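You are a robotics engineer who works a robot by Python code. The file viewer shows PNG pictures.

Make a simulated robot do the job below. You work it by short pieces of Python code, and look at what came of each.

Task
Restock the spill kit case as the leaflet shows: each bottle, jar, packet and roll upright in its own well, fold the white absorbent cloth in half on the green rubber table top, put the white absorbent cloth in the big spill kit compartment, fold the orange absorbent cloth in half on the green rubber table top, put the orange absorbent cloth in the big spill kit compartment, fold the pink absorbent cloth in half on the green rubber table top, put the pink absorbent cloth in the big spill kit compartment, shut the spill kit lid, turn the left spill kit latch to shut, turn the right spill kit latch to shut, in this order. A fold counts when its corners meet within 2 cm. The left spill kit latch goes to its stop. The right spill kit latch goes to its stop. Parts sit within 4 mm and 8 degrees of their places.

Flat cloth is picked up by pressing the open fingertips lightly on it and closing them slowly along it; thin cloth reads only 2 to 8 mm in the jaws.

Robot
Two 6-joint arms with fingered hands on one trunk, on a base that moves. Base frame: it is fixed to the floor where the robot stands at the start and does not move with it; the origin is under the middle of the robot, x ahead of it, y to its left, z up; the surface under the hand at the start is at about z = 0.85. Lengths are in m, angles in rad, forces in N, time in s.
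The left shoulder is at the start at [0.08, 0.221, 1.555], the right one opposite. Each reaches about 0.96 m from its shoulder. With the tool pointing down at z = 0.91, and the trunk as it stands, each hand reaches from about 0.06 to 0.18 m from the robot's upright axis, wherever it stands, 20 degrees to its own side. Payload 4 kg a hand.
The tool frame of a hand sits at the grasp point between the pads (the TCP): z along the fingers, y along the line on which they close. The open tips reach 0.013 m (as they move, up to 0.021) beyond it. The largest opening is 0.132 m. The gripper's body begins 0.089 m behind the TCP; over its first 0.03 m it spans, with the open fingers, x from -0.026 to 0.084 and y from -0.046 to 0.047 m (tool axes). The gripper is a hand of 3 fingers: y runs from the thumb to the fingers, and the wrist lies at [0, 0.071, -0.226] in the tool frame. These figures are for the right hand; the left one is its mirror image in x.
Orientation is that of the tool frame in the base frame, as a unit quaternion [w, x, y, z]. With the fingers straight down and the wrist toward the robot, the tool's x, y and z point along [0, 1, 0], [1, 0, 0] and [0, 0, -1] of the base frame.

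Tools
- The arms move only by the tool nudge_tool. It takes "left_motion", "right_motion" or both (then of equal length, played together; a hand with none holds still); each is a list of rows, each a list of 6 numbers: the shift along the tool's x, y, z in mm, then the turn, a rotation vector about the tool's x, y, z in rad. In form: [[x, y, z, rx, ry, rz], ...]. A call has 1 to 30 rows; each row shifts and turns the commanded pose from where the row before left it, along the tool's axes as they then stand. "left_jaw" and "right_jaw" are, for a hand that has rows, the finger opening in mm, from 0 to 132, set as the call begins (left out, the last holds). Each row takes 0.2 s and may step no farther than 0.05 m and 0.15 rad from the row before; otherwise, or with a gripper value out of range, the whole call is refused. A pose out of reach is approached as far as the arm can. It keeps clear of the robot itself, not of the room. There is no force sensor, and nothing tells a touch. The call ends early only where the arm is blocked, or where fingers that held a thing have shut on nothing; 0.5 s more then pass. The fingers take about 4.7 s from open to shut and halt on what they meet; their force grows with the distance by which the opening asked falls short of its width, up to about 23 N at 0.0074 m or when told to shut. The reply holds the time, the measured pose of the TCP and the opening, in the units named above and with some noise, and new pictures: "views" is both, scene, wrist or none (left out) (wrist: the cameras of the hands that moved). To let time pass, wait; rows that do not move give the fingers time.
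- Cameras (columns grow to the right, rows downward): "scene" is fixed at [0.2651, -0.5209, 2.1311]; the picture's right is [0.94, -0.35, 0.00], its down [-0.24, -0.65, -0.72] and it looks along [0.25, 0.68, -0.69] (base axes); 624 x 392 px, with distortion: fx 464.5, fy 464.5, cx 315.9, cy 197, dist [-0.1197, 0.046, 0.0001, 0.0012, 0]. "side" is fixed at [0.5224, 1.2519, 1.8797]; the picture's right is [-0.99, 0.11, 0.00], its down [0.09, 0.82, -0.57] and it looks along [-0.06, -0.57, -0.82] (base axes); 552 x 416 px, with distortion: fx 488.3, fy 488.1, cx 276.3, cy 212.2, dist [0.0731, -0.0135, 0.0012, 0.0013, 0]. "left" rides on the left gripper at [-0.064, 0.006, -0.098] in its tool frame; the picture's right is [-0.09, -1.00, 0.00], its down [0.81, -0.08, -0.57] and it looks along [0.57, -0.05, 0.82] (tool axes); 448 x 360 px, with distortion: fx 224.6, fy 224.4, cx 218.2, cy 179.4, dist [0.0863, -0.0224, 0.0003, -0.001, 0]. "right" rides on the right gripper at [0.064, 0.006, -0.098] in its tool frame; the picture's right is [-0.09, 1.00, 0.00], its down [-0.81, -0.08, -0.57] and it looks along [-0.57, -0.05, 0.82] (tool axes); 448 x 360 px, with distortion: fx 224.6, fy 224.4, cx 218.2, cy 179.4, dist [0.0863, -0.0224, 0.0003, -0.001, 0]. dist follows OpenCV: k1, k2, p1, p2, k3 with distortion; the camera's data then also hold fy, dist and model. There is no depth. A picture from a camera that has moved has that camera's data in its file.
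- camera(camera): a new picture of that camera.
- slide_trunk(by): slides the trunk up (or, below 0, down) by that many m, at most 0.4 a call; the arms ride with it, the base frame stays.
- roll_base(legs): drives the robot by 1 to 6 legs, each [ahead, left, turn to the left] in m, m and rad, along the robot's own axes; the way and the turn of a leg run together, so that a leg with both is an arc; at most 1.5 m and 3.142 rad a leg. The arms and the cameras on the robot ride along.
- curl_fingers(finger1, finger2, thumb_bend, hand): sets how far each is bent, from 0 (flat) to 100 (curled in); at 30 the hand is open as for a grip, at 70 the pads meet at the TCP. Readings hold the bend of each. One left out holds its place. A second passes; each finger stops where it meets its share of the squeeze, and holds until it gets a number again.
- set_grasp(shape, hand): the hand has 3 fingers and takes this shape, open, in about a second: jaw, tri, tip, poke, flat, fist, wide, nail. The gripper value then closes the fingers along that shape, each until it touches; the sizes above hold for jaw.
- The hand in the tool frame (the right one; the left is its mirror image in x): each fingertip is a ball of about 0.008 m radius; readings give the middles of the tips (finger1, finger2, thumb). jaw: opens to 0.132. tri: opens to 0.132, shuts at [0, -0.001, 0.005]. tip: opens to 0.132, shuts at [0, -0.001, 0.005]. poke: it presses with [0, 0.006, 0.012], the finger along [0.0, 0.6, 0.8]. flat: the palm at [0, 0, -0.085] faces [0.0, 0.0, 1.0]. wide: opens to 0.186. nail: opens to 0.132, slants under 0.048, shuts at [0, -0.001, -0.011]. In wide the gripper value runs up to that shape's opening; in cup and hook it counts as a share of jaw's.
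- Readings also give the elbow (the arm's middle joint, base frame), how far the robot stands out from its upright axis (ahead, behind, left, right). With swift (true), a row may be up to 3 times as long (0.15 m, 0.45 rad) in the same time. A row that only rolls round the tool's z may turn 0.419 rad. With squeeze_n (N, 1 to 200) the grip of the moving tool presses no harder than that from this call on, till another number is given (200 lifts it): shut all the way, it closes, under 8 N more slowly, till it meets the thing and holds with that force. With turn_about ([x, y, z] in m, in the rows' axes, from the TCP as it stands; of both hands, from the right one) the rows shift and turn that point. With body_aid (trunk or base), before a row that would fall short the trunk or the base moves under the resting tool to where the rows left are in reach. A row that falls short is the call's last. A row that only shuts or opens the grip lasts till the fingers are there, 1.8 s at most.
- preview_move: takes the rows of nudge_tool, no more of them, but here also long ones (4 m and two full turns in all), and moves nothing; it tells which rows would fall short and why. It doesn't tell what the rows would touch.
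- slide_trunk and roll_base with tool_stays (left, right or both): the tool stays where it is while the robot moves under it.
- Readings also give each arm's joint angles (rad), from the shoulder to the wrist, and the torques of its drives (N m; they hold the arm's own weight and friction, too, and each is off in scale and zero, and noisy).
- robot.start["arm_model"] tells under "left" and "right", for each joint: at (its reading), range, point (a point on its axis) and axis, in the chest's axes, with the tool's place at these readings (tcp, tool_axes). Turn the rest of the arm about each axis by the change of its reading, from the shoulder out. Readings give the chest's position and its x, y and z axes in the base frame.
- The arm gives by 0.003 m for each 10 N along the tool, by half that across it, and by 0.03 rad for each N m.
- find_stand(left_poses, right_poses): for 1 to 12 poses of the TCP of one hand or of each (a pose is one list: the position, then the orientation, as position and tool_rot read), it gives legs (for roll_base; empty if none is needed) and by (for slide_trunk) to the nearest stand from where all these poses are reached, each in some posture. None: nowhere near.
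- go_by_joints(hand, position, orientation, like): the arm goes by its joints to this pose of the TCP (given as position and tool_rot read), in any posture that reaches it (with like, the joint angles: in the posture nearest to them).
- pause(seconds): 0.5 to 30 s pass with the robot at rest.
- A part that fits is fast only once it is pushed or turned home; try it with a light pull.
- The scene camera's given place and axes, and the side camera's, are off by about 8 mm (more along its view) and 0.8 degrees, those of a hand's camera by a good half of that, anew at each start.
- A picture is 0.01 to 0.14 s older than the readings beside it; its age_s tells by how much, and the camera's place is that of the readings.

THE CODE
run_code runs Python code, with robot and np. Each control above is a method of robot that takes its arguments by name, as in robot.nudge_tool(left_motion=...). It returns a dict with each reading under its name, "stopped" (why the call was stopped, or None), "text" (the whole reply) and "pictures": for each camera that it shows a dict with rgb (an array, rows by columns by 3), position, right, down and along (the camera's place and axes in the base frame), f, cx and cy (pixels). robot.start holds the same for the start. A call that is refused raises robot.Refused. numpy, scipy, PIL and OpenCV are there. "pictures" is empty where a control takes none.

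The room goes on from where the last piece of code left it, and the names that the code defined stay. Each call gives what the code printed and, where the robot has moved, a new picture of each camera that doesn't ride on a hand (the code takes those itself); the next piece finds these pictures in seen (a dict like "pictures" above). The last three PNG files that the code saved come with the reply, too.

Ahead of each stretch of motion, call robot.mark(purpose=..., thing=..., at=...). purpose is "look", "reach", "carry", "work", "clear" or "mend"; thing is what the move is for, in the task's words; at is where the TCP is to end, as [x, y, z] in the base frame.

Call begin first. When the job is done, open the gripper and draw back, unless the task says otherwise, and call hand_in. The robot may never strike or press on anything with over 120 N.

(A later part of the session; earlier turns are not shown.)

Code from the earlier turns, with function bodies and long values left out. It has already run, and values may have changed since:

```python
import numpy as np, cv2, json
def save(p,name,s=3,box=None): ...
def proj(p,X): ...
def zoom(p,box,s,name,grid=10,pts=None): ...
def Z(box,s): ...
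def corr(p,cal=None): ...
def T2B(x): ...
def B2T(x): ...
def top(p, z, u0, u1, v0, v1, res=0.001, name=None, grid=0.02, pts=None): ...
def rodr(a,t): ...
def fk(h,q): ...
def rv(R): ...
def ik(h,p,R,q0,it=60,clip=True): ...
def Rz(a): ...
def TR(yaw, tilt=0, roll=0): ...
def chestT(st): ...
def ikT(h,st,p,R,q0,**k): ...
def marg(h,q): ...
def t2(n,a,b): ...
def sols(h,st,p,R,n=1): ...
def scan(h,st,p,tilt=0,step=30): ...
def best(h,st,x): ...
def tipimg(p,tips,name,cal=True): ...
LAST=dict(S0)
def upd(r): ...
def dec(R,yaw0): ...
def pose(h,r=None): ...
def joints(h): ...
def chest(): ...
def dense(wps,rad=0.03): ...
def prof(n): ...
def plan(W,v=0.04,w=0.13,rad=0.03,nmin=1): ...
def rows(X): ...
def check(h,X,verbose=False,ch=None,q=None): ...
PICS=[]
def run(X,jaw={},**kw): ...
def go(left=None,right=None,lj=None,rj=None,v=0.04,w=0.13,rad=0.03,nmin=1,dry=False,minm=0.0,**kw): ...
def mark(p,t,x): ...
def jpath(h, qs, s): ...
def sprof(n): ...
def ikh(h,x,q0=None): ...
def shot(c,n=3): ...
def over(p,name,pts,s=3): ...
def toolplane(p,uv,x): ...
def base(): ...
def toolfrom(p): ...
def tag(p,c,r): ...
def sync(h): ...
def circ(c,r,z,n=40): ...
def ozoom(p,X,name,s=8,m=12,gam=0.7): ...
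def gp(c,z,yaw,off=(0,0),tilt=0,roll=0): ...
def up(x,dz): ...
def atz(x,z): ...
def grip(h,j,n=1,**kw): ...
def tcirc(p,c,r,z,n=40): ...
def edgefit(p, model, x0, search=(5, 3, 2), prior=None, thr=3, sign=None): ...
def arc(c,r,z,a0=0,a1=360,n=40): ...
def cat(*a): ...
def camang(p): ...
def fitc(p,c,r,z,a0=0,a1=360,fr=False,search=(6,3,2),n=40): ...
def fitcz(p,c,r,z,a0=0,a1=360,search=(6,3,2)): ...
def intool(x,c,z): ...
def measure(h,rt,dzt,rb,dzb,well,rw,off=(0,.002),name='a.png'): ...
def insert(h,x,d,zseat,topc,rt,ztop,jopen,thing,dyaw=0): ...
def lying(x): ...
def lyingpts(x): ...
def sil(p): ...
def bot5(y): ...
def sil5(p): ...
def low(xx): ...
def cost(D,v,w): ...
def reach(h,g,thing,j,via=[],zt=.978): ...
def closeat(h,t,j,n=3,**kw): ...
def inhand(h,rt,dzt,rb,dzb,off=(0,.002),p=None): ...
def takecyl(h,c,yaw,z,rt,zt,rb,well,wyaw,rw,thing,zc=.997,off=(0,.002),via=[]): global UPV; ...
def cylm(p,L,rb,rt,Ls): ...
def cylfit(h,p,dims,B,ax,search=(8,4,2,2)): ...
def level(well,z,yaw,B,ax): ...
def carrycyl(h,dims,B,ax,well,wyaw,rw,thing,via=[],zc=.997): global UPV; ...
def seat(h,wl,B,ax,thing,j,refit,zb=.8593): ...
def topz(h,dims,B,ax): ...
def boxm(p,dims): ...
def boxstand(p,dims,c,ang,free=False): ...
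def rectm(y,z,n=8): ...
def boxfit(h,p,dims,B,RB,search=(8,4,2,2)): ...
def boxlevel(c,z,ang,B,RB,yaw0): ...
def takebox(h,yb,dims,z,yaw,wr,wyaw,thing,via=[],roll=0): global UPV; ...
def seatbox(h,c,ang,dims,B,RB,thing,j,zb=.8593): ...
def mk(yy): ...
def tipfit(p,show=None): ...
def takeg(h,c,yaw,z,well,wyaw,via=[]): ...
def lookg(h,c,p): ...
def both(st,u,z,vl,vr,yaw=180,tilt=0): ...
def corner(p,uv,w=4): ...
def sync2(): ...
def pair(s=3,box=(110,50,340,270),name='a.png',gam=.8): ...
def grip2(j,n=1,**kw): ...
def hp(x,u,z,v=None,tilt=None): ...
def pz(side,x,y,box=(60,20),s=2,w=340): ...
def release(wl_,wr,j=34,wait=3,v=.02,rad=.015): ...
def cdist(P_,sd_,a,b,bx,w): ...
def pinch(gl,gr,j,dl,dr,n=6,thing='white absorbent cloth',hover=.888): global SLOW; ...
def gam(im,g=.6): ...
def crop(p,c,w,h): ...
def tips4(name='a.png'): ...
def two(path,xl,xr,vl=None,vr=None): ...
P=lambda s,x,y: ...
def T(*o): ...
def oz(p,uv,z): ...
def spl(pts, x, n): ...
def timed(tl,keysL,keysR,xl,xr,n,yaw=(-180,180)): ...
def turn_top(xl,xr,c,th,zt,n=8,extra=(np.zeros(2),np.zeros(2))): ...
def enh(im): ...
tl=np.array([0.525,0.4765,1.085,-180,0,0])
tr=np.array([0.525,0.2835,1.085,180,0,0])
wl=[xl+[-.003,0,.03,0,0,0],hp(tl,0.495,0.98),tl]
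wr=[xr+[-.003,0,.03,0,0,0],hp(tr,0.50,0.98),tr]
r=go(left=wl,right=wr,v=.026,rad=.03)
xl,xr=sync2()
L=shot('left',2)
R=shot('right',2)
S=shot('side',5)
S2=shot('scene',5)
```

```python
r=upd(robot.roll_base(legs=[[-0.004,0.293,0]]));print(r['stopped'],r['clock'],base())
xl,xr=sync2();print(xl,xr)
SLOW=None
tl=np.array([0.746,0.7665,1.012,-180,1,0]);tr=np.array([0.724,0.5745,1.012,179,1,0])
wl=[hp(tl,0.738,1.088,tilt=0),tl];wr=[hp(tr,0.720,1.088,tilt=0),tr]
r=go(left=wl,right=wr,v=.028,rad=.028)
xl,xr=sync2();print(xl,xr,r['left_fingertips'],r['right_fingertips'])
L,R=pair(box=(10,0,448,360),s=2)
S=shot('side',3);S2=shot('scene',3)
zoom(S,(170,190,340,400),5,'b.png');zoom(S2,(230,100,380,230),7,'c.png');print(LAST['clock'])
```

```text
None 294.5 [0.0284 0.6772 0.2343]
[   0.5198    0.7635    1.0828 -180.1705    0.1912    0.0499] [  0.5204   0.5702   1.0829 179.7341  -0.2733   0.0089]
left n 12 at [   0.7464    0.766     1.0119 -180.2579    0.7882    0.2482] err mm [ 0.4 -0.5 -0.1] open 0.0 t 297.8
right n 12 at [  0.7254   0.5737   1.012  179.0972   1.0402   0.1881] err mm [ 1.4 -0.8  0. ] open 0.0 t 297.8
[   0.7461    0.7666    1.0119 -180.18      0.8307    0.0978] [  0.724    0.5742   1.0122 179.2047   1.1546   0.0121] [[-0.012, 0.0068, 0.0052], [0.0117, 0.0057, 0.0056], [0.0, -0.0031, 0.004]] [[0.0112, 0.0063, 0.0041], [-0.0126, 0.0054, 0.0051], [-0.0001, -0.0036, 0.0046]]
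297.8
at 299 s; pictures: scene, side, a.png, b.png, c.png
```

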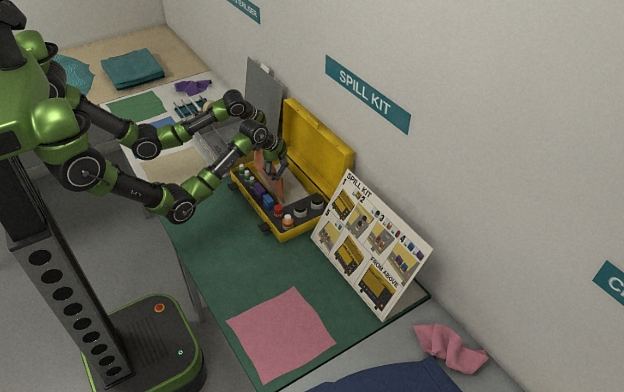

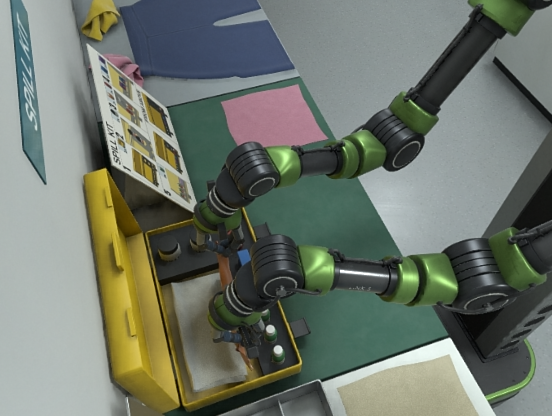

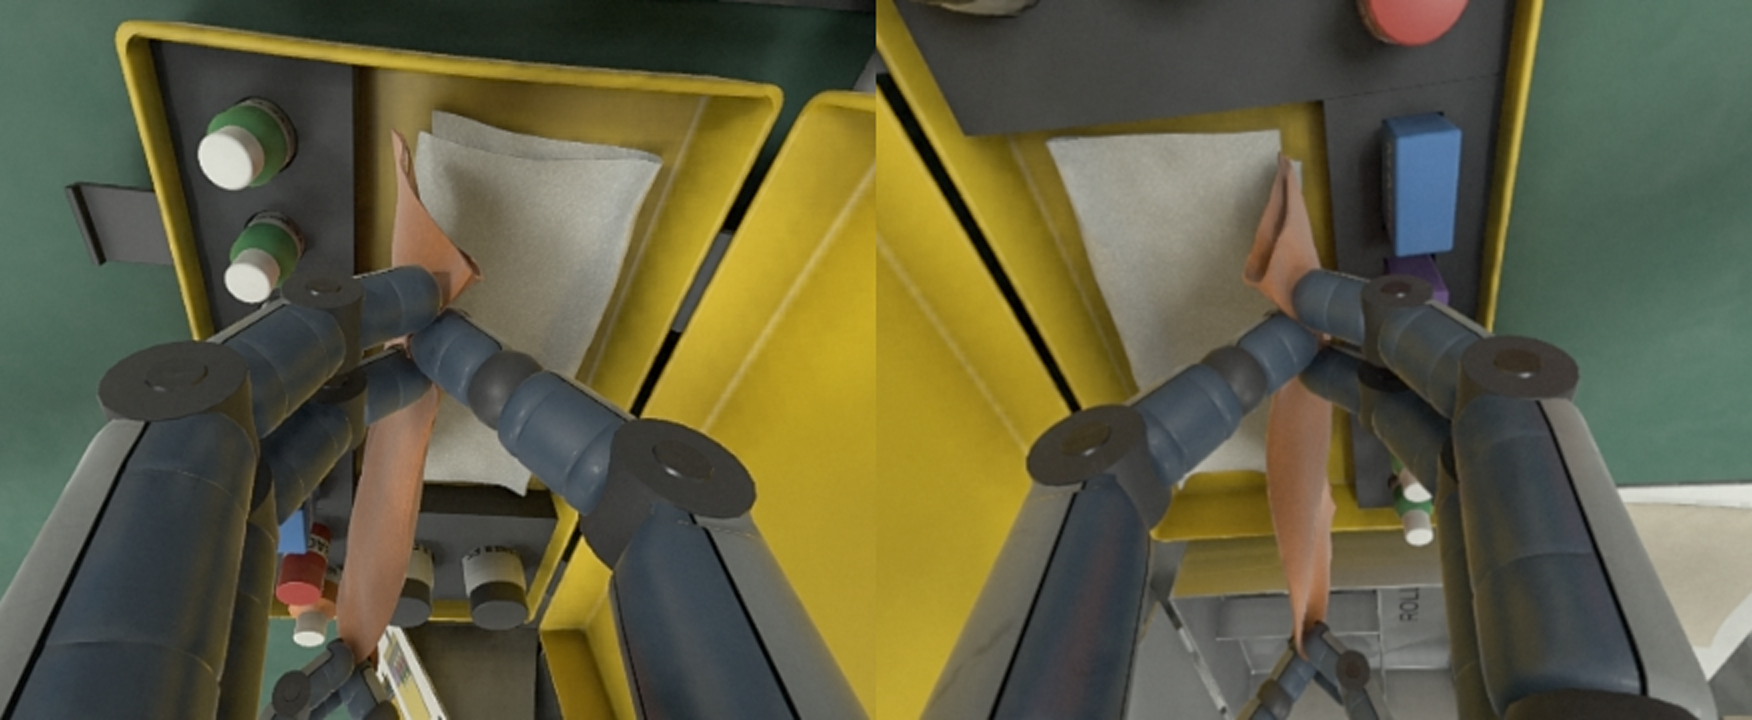

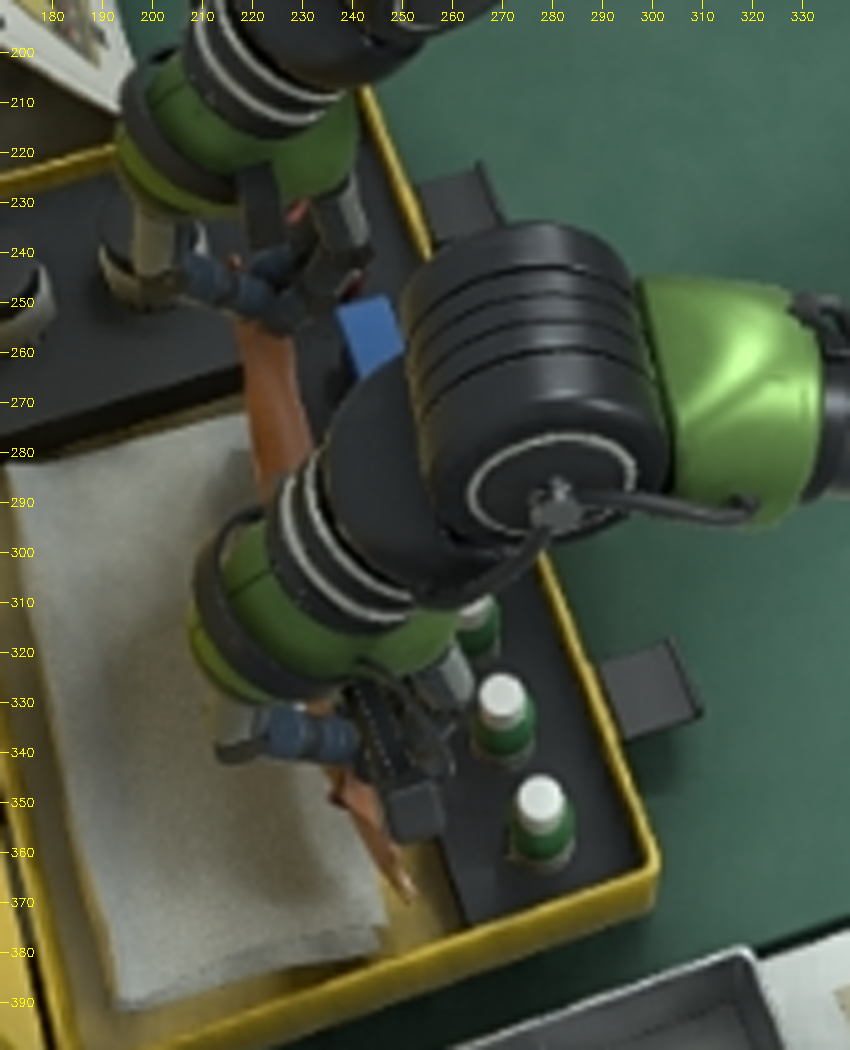

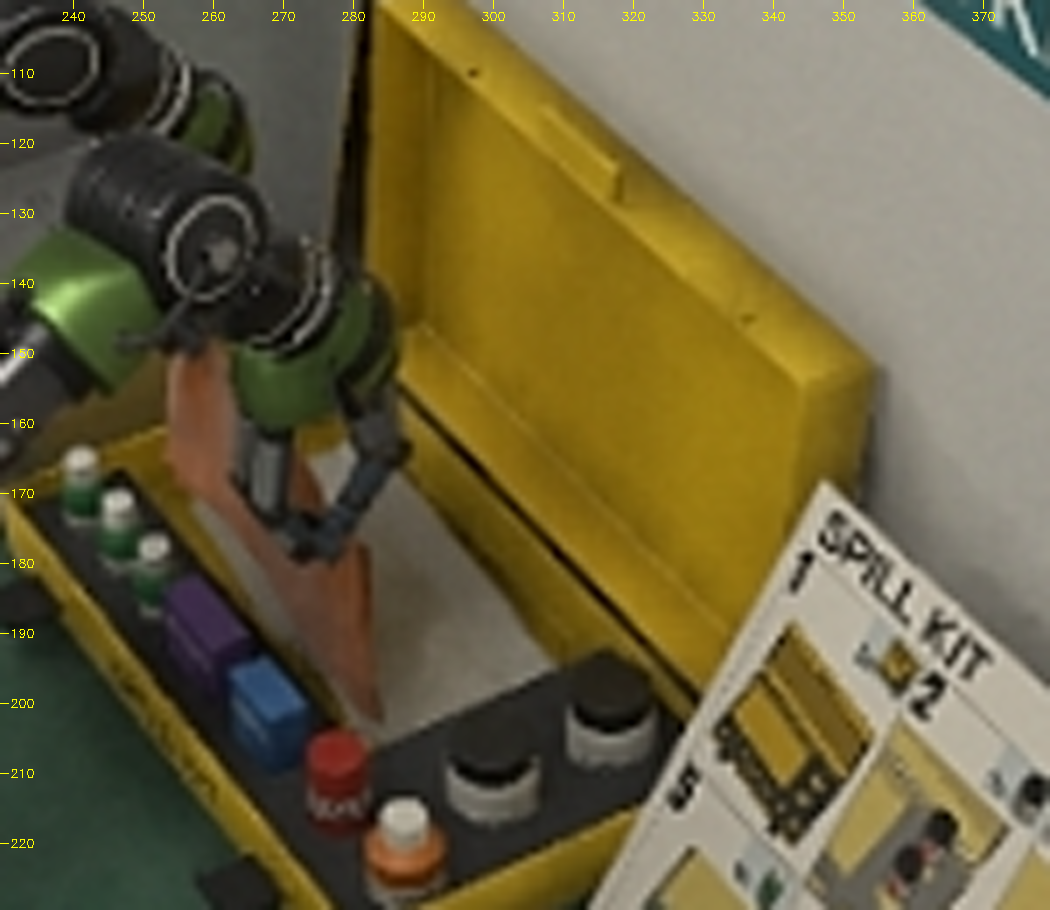

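```python
zs=Z((170,190),5);zc=Z((230,100),7)
print(T((L,P('L',393,130)),(S,zs(410,905))),T((R,P('R',1283,152)),(S2,zc(383,724))))
X=timed([.13,.42,.89,1],
 [(0.748,0.7665,0.993,2),(0.770,0.7665,0.952,7),(0.818,0.7668,0.899,14),(0.828,0.767,0.887,15)],
 [(0.727,0.5740,0.994,2),(0.759,0.5738,0.953,7),(0.817,0.5738,0.899,14),(0.828,0.574,0.887,15)],xl,xr,13)
for h in X:print(check(h,X[h]))
r=run(X)
xl,xr=sync2();print(xl,xr)
L,R=pair(box=(10,0,448,360),s=2)
S=shot('side',6)
top(S,0.866,0.69,0.89,0.51,0.83,0.0003,'b.png');
```

```text
(array([0.7321, 0.7936, 0.8829]), [1.2, 1.2]) (array([0.7355, 0.5497, 0.8818]), [1.5, 1.5])
((0.083, 1, 5), 0.0, 0.09, array([-0.216 ,  0.7227,  0.6907, -0.3749, -0.4923, -2.6819]))
((0.083, 1, 5), 0.0, 0.1, array([-0.1967,  0.7073,  0.7197, -0.3461, -0.5007, -2.7225]))
left n 13 at [   0.8286    0.7665    0.8873 -179.8939   15.2047    0.0576] err mm [ 0.6 -0.5  0.3] open 0.0 t 302.5
right n 13 at [  0.829    0.5724   0.8859 179.7218  14.846    0.2963] err mm [ 1.  -1.6 -1.1] open 0.0 t 302.5
[   0.8288    0.767     0.8873 -179.8799   15.1506   -0.0063] [  0.8279   0.573    0.8861 179.7663  14.7737   0.1552]
at 303 s; pictures: scene, side, a.png, b.png
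```

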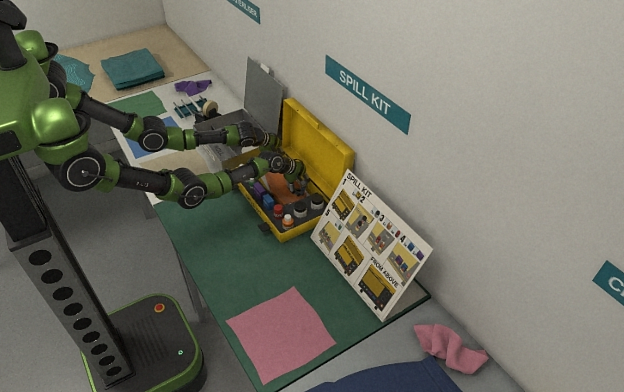

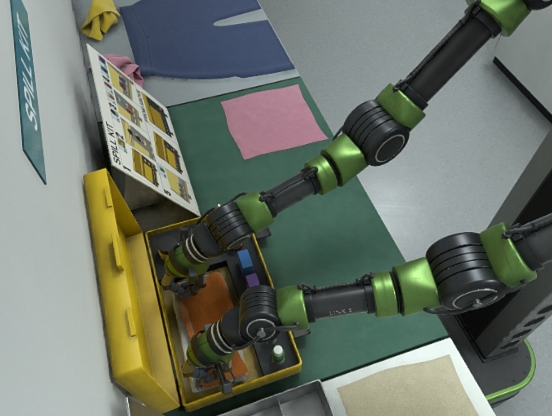

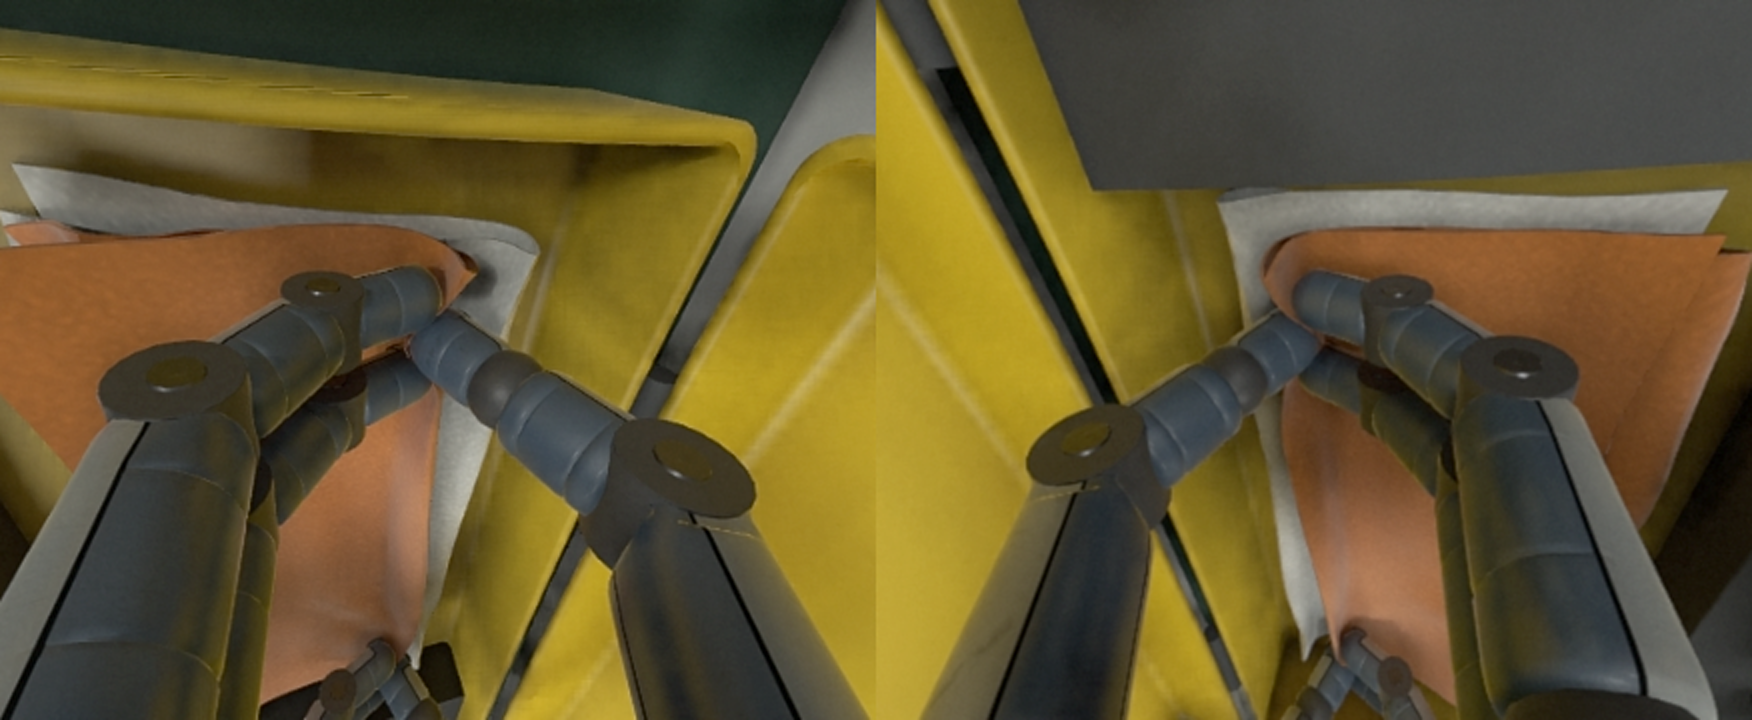

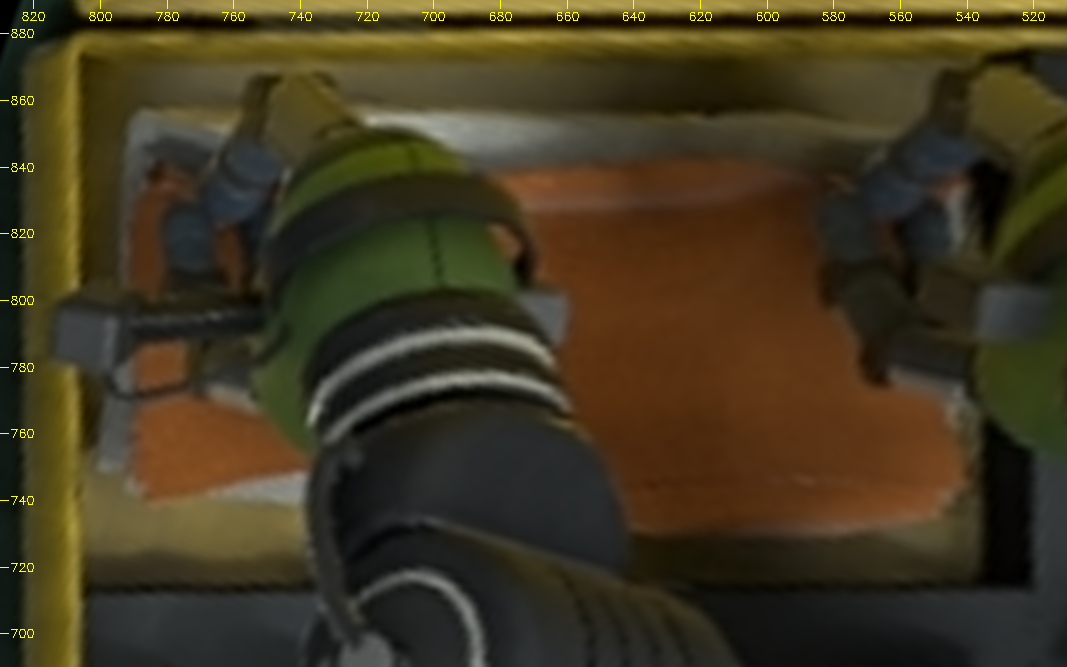

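```python
L=shot('left',6);R=shot('right',4)
zoom(L,(0,70,110,160),10,'a.png');zoom(S,(222,345,262,385),22,'b.png',grid=5);zoom(R,(360,80,448,170),9,'c.png')
```

```text
at 303 s; pictures: a.png, b.png, c.png
```

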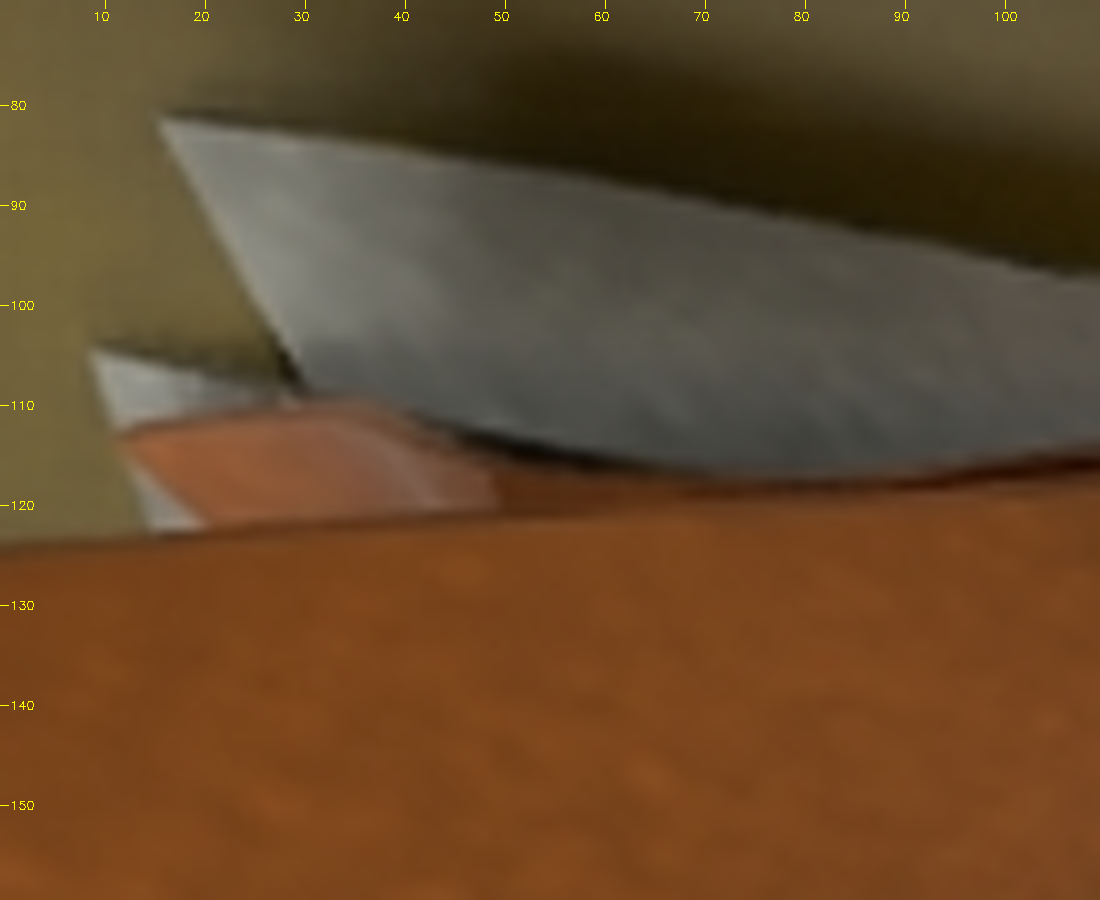

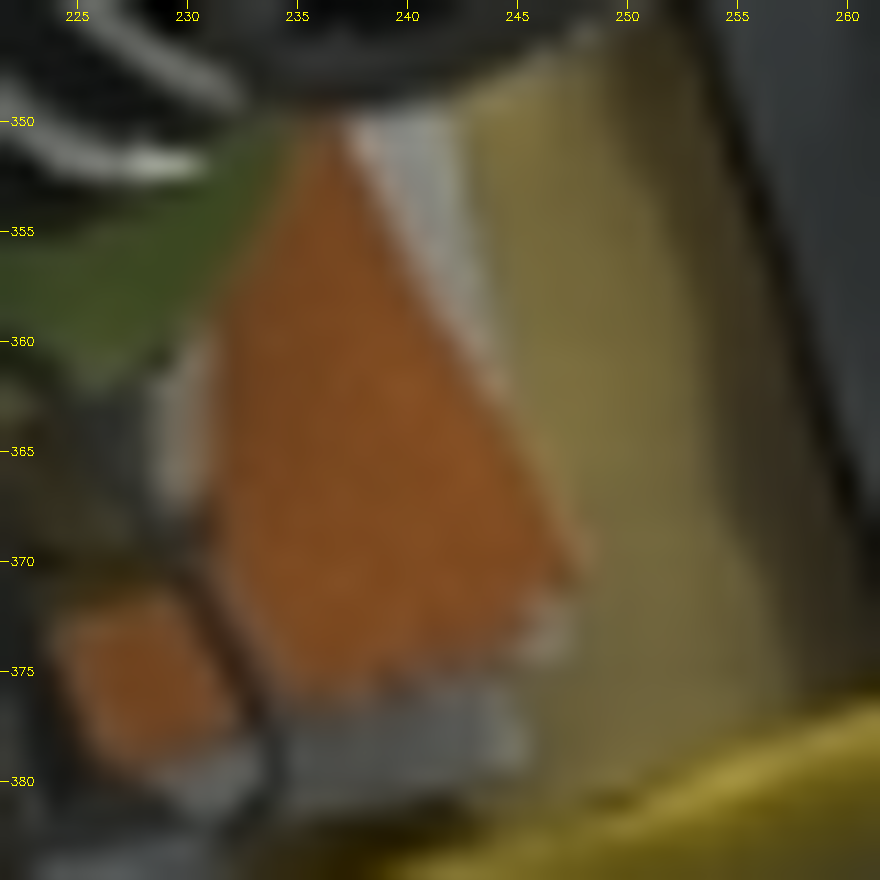

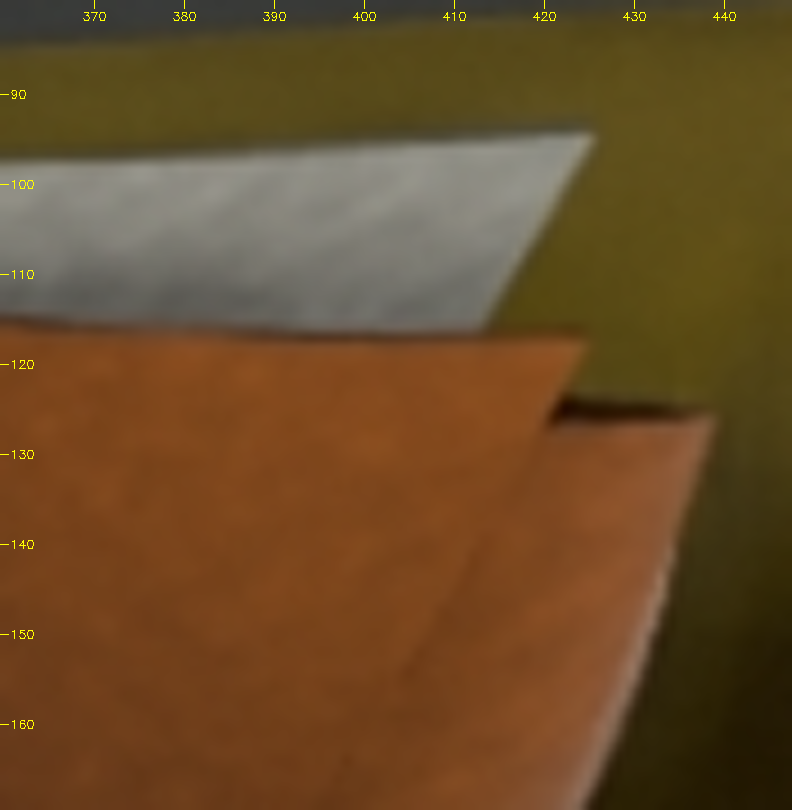

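```python
xl,xr=sync2()
X={}
for h,x,e in(('left',xl,np.array([0.800,0.770,0.955,-181,5,0])),('right',xr,np.array([0.800,0.571,0.955,179,5,0]))):
    A=[x+[du,0,d,0,0,0] for du,d in ((0,0),(.001,.001),(.002,.004),(.003,.008),(.003,.012))]
    for s in (.2,.48,.78,.94,1):
        A.append(A[4]+(e-A[4])*np.array([s**2,s,s**.85,s,s**1.5,s]))
    X[h]=np.array(A)
mark('clear','orange absorbent cloth',X['left'][-1])
r=run(X,{'left':22,'right':22})
xl,xr=sync2();print(xl,xr)
L,R=pair(box=(10,0,448,360),s=2)
top(L,0.868,0.70,0.89,0.66,0.83,0.0002,'b.png');top(R,0.868,0.70,0.89,0.52,0.69,0.0002,'c.png');
```

```text
left n 9 at [   0.7996    0.7701    0.9557 -180.9058    5.2967   -0.0277] err mm [-0.4  0.1  0.7] open 0.0234 t 304.8
right n 9 at [  0.8009   0.5706   0.9555 179.0902   5.2244  -0.1168] err mm [ 0.9 -0.4  0.5] open 0.0208 t 304.8
[   0.7997    0.7706    0.9555 -180.9086    5.2919   -0.1313] [  0.7995   0.5712   0.9557 179.193    5.2689  -0.2356]
at 305 s; pictures: scene, side, a.png, b.png, c.png
```

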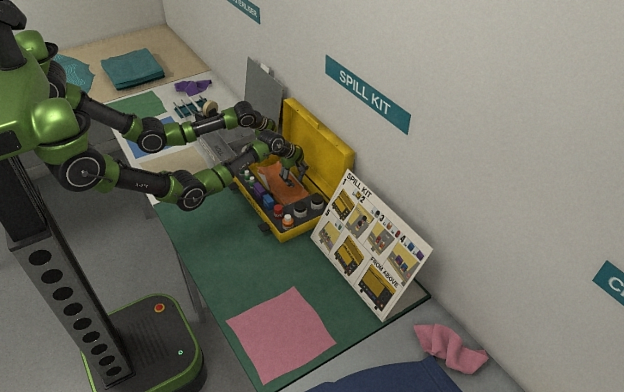

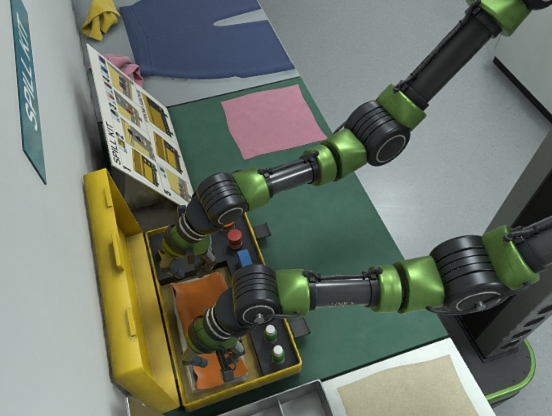

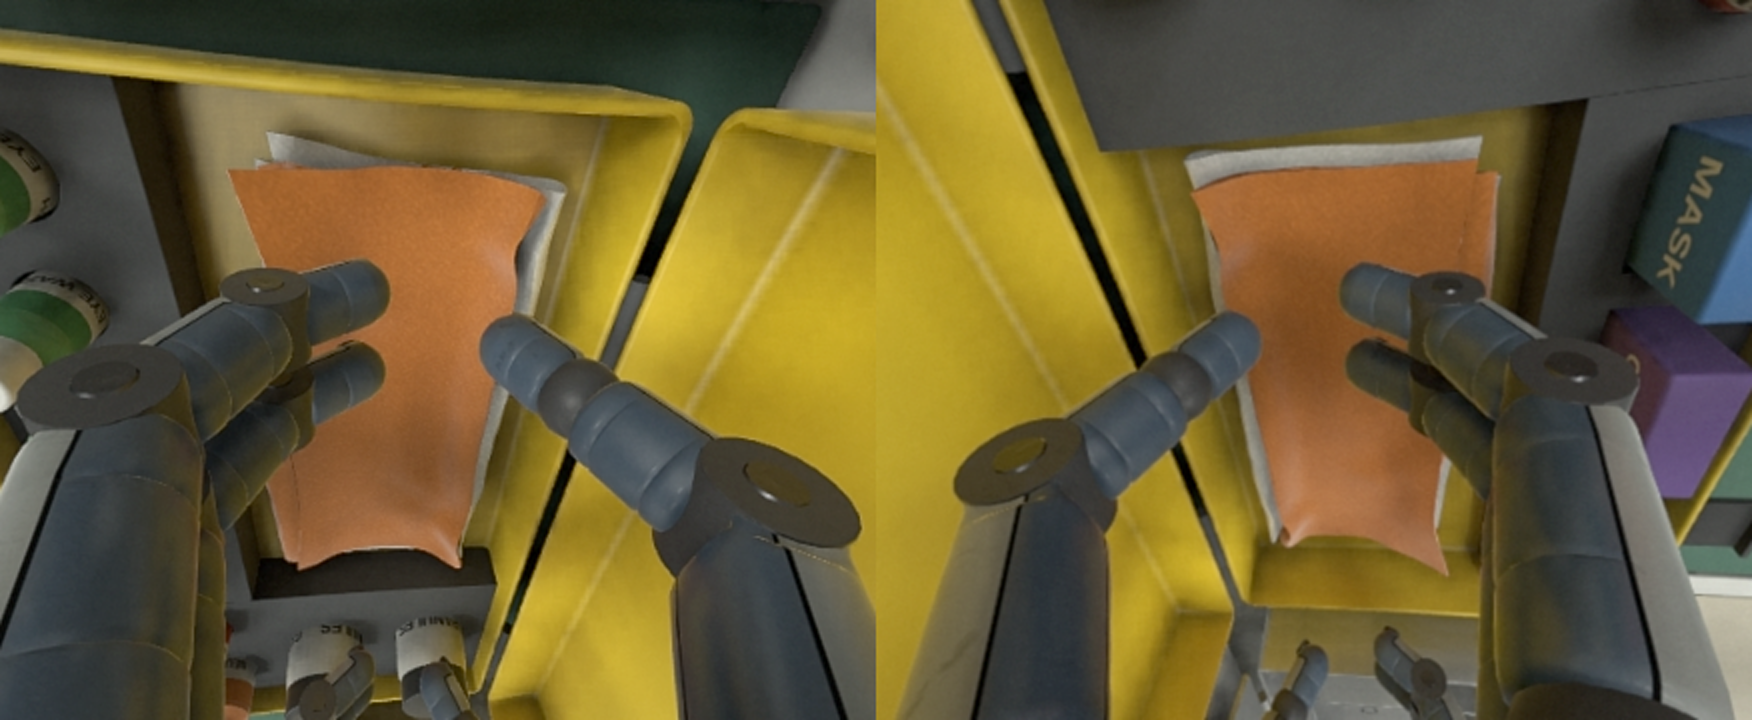

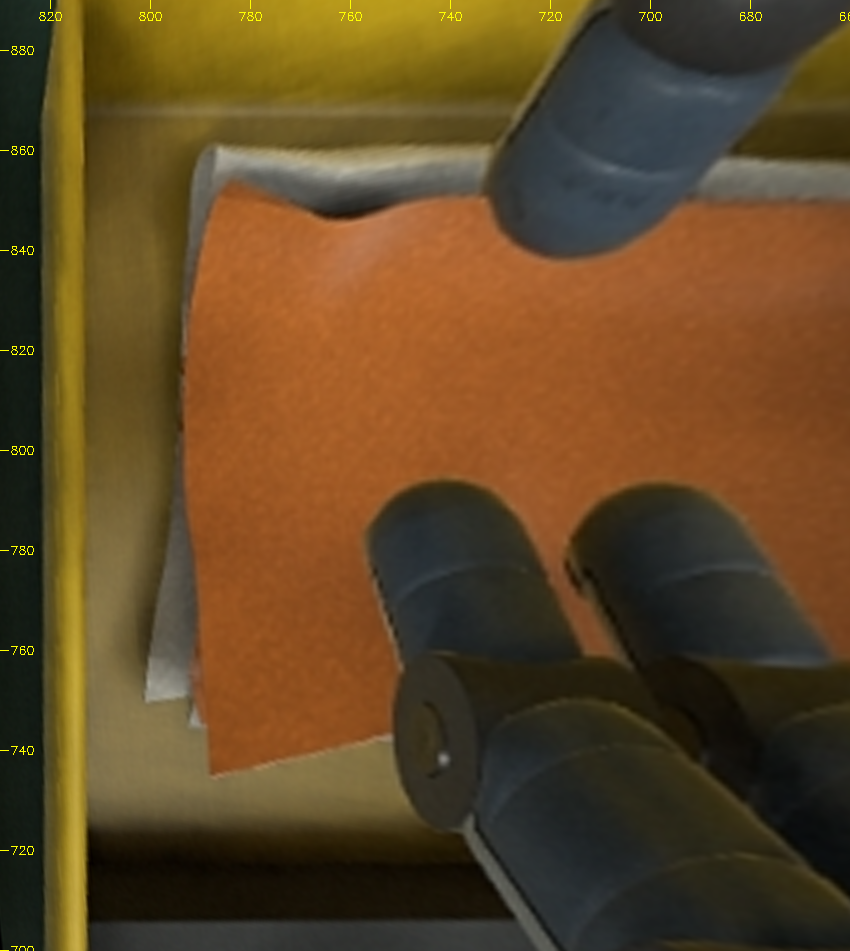

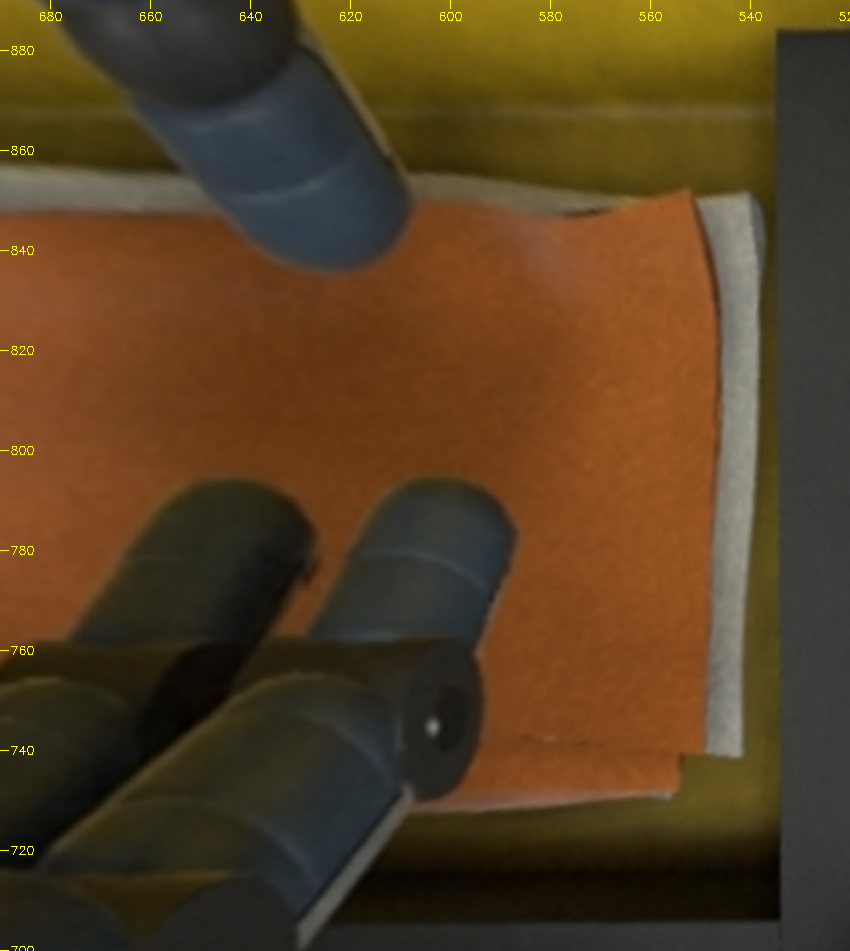

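```python
a=T((L,P('L',229,170)),(R,P('R',1447,575)));print('L top',a)
print('R top',T((R,P('R',1480,159)),(L,P('L',299,569))),'R bot',T((R,P('R',1498,173)),(L,P('L',285,558))))
L=shot('left',6);R=shot('right',6)
zoom(L,(115,60,185,110),16,'a.png',grid=5);zoom(R,(245,245,305,300),16,'b.png',grid=5)
Lp=[p for p in PICS if p['cam']=='left'][-4]
for p in PICS[-12:]:print(p['cam'],np.round(B2T(p['position']),3))
```

```text
L top (array([0.7402, 0.7936, 0.8913]), [1.4, 1.4])
R top (array([0.742 , 0.5469, 0.8773]), [1.4, 1.4]) R bot (array([0.7338, 0.5534, 0.8732]), [0.9, 0.9])
right [0.715 0.51  1.111]
side [0.783 1.108 1.88 ]
scene [ 0.145 -0.566  2.131]
left [0.797 0.831 0.981]
right [0.797 0.509 0.98 ]
side [0.783 1.108 1.88 ]
left [0.797 0.831 0.981]
right [0.797 0.509 0.98 ]
left [0.786 0.835 1.053]
right [0.784 0.507 1.053]
left [0.786 0.835 1.053]
right [0.784 0.507 1.053]
at 305 s; pictures: a.png, b.png
```

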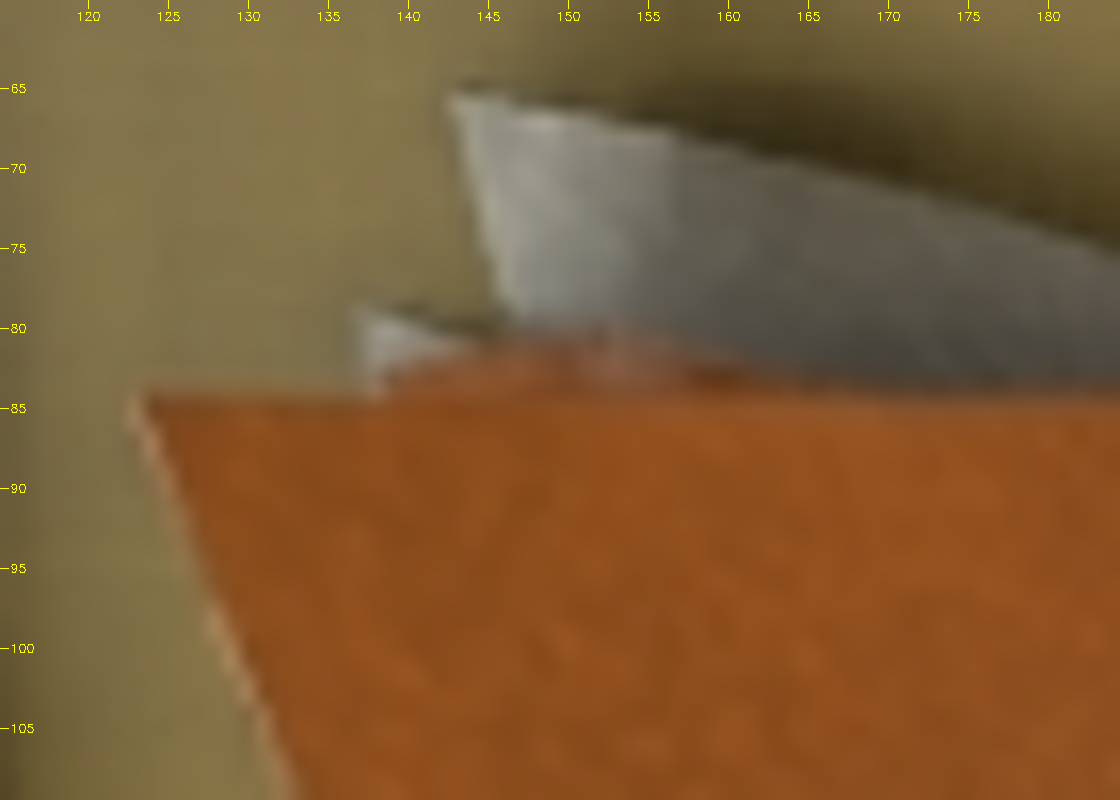

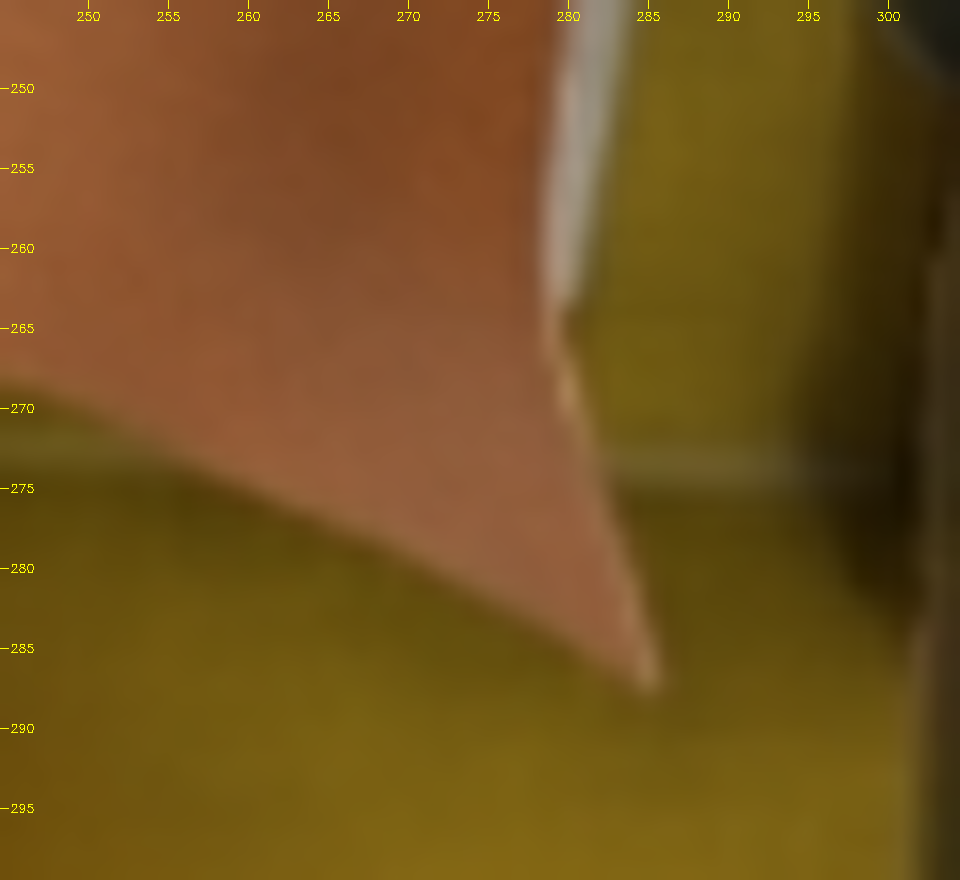

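```python
Lq=[p for p in PICS if p['cam']=='left'][-3]
print(np.round(B2T(Lq['position']),3))
print('bot corner',T((L,(137.8,83.7)),(Lq,(11.3,113.2))))
print('hump',T((L,(152,80.3)),(Lq,(35,109.3))),T((L,(159,83)),(Lq,(49,117))))
print('white top',T((L,(136.8,78.6)),(Lq,(8.5,104.2))),'white bot',T((L,(142.5,65.3)),(Lq,(15.3,81))))
S=shot('side',10);zoom(S,(215,350,260,390),22,'b.png',grid=5,pts=proj(corr(S),T2B(np.array([[.7402,.7936,.8913],[.746,.79,.87]]))))
```

```text
[0.797 0.831 0.981]
bot corner (array([0.7437, 0.7877, 0.8624]), [0.1, 0.1])
hump (array([0.7555, 0.7928, 0.8715]), [0.2, 0.2]) (array([0.7611, 0.7926, 0.8778]), [0.5, 0.5])
white top (array([0.743 , 0.7905, 0.8601]), [0.2, 0.2]) white bot (array([0.748 , 0.7994, 0.8595]), [0.2, 0.2])
at 305 s; pictures: b.png
```

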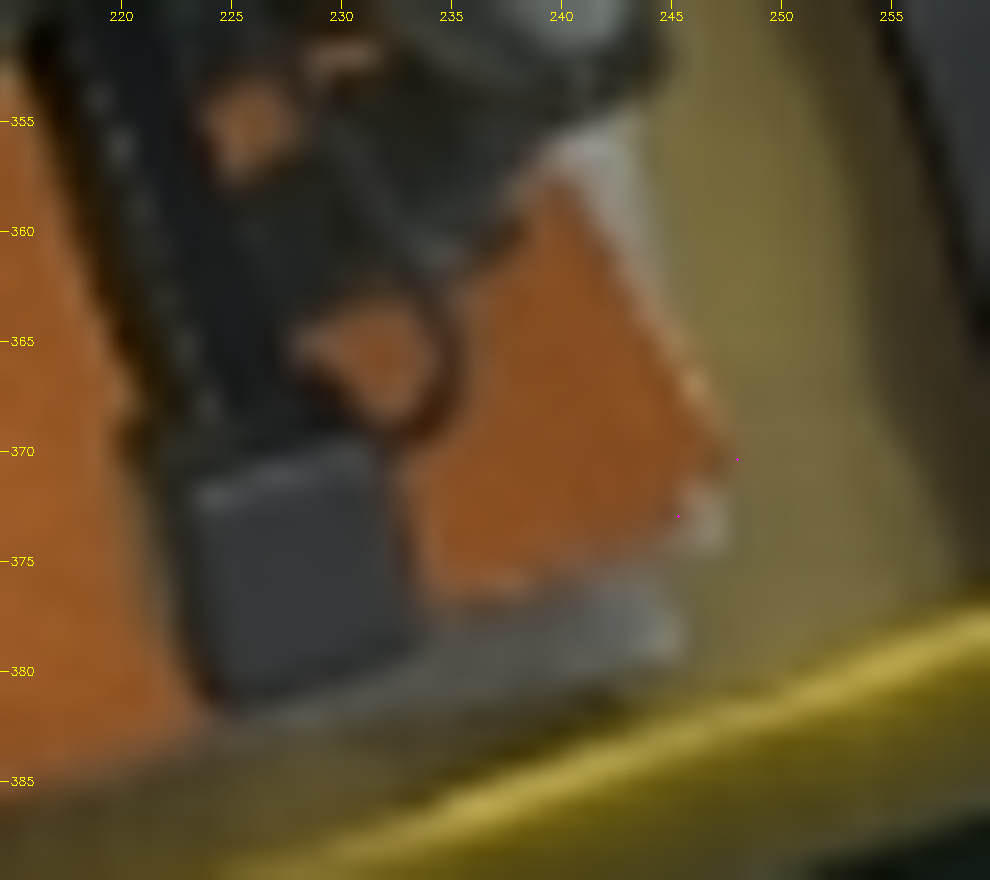

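```python
xl,xr=sync2()
g=np.array([0.7785,0.7715,0.8785,-180,6,0])
SLOW=[0.90,0.884,0.006]
mark('mend','orange absorbent cloth',g)
r=go(left=[atz(g,0.915)+[.002,0,0,0,0,0],g],v=.02,rad=.012)
xl=sync('left');print(xl)
L1_,R1_=pair(box=(10,0,448,360),s=2,name='b.png')
r=go(left=[atz(g,0.92),np.array([0.775,0.772,0.96,-181,3,0])],v=.025,rad=.012)
xl=sync('left')
L,R=pair(box=(10,0,448,360),s=2)
top(L,0.868,0.70,0.89,0.66,0.83,0.0002,'c.png');
```

```text
left n 8 at [   0.7775    0.7705    0.88   -180.3942    5.6067    0.1919] err mm [-1.  -1.   1.5] open 0.0237 t 306.9
[   0.7777    0.7711    0.88   -180.3709    5.5245    0.1068]
left n 6 at [   0.7741    0.7715    0.9588 -180.7356    3.3134    0.2629] err mm [-0.9 -0.5 -1.2] open 0.0218 t 308.6
at 309 s; pictures: scene, side, b.png, a.png, c.png
```

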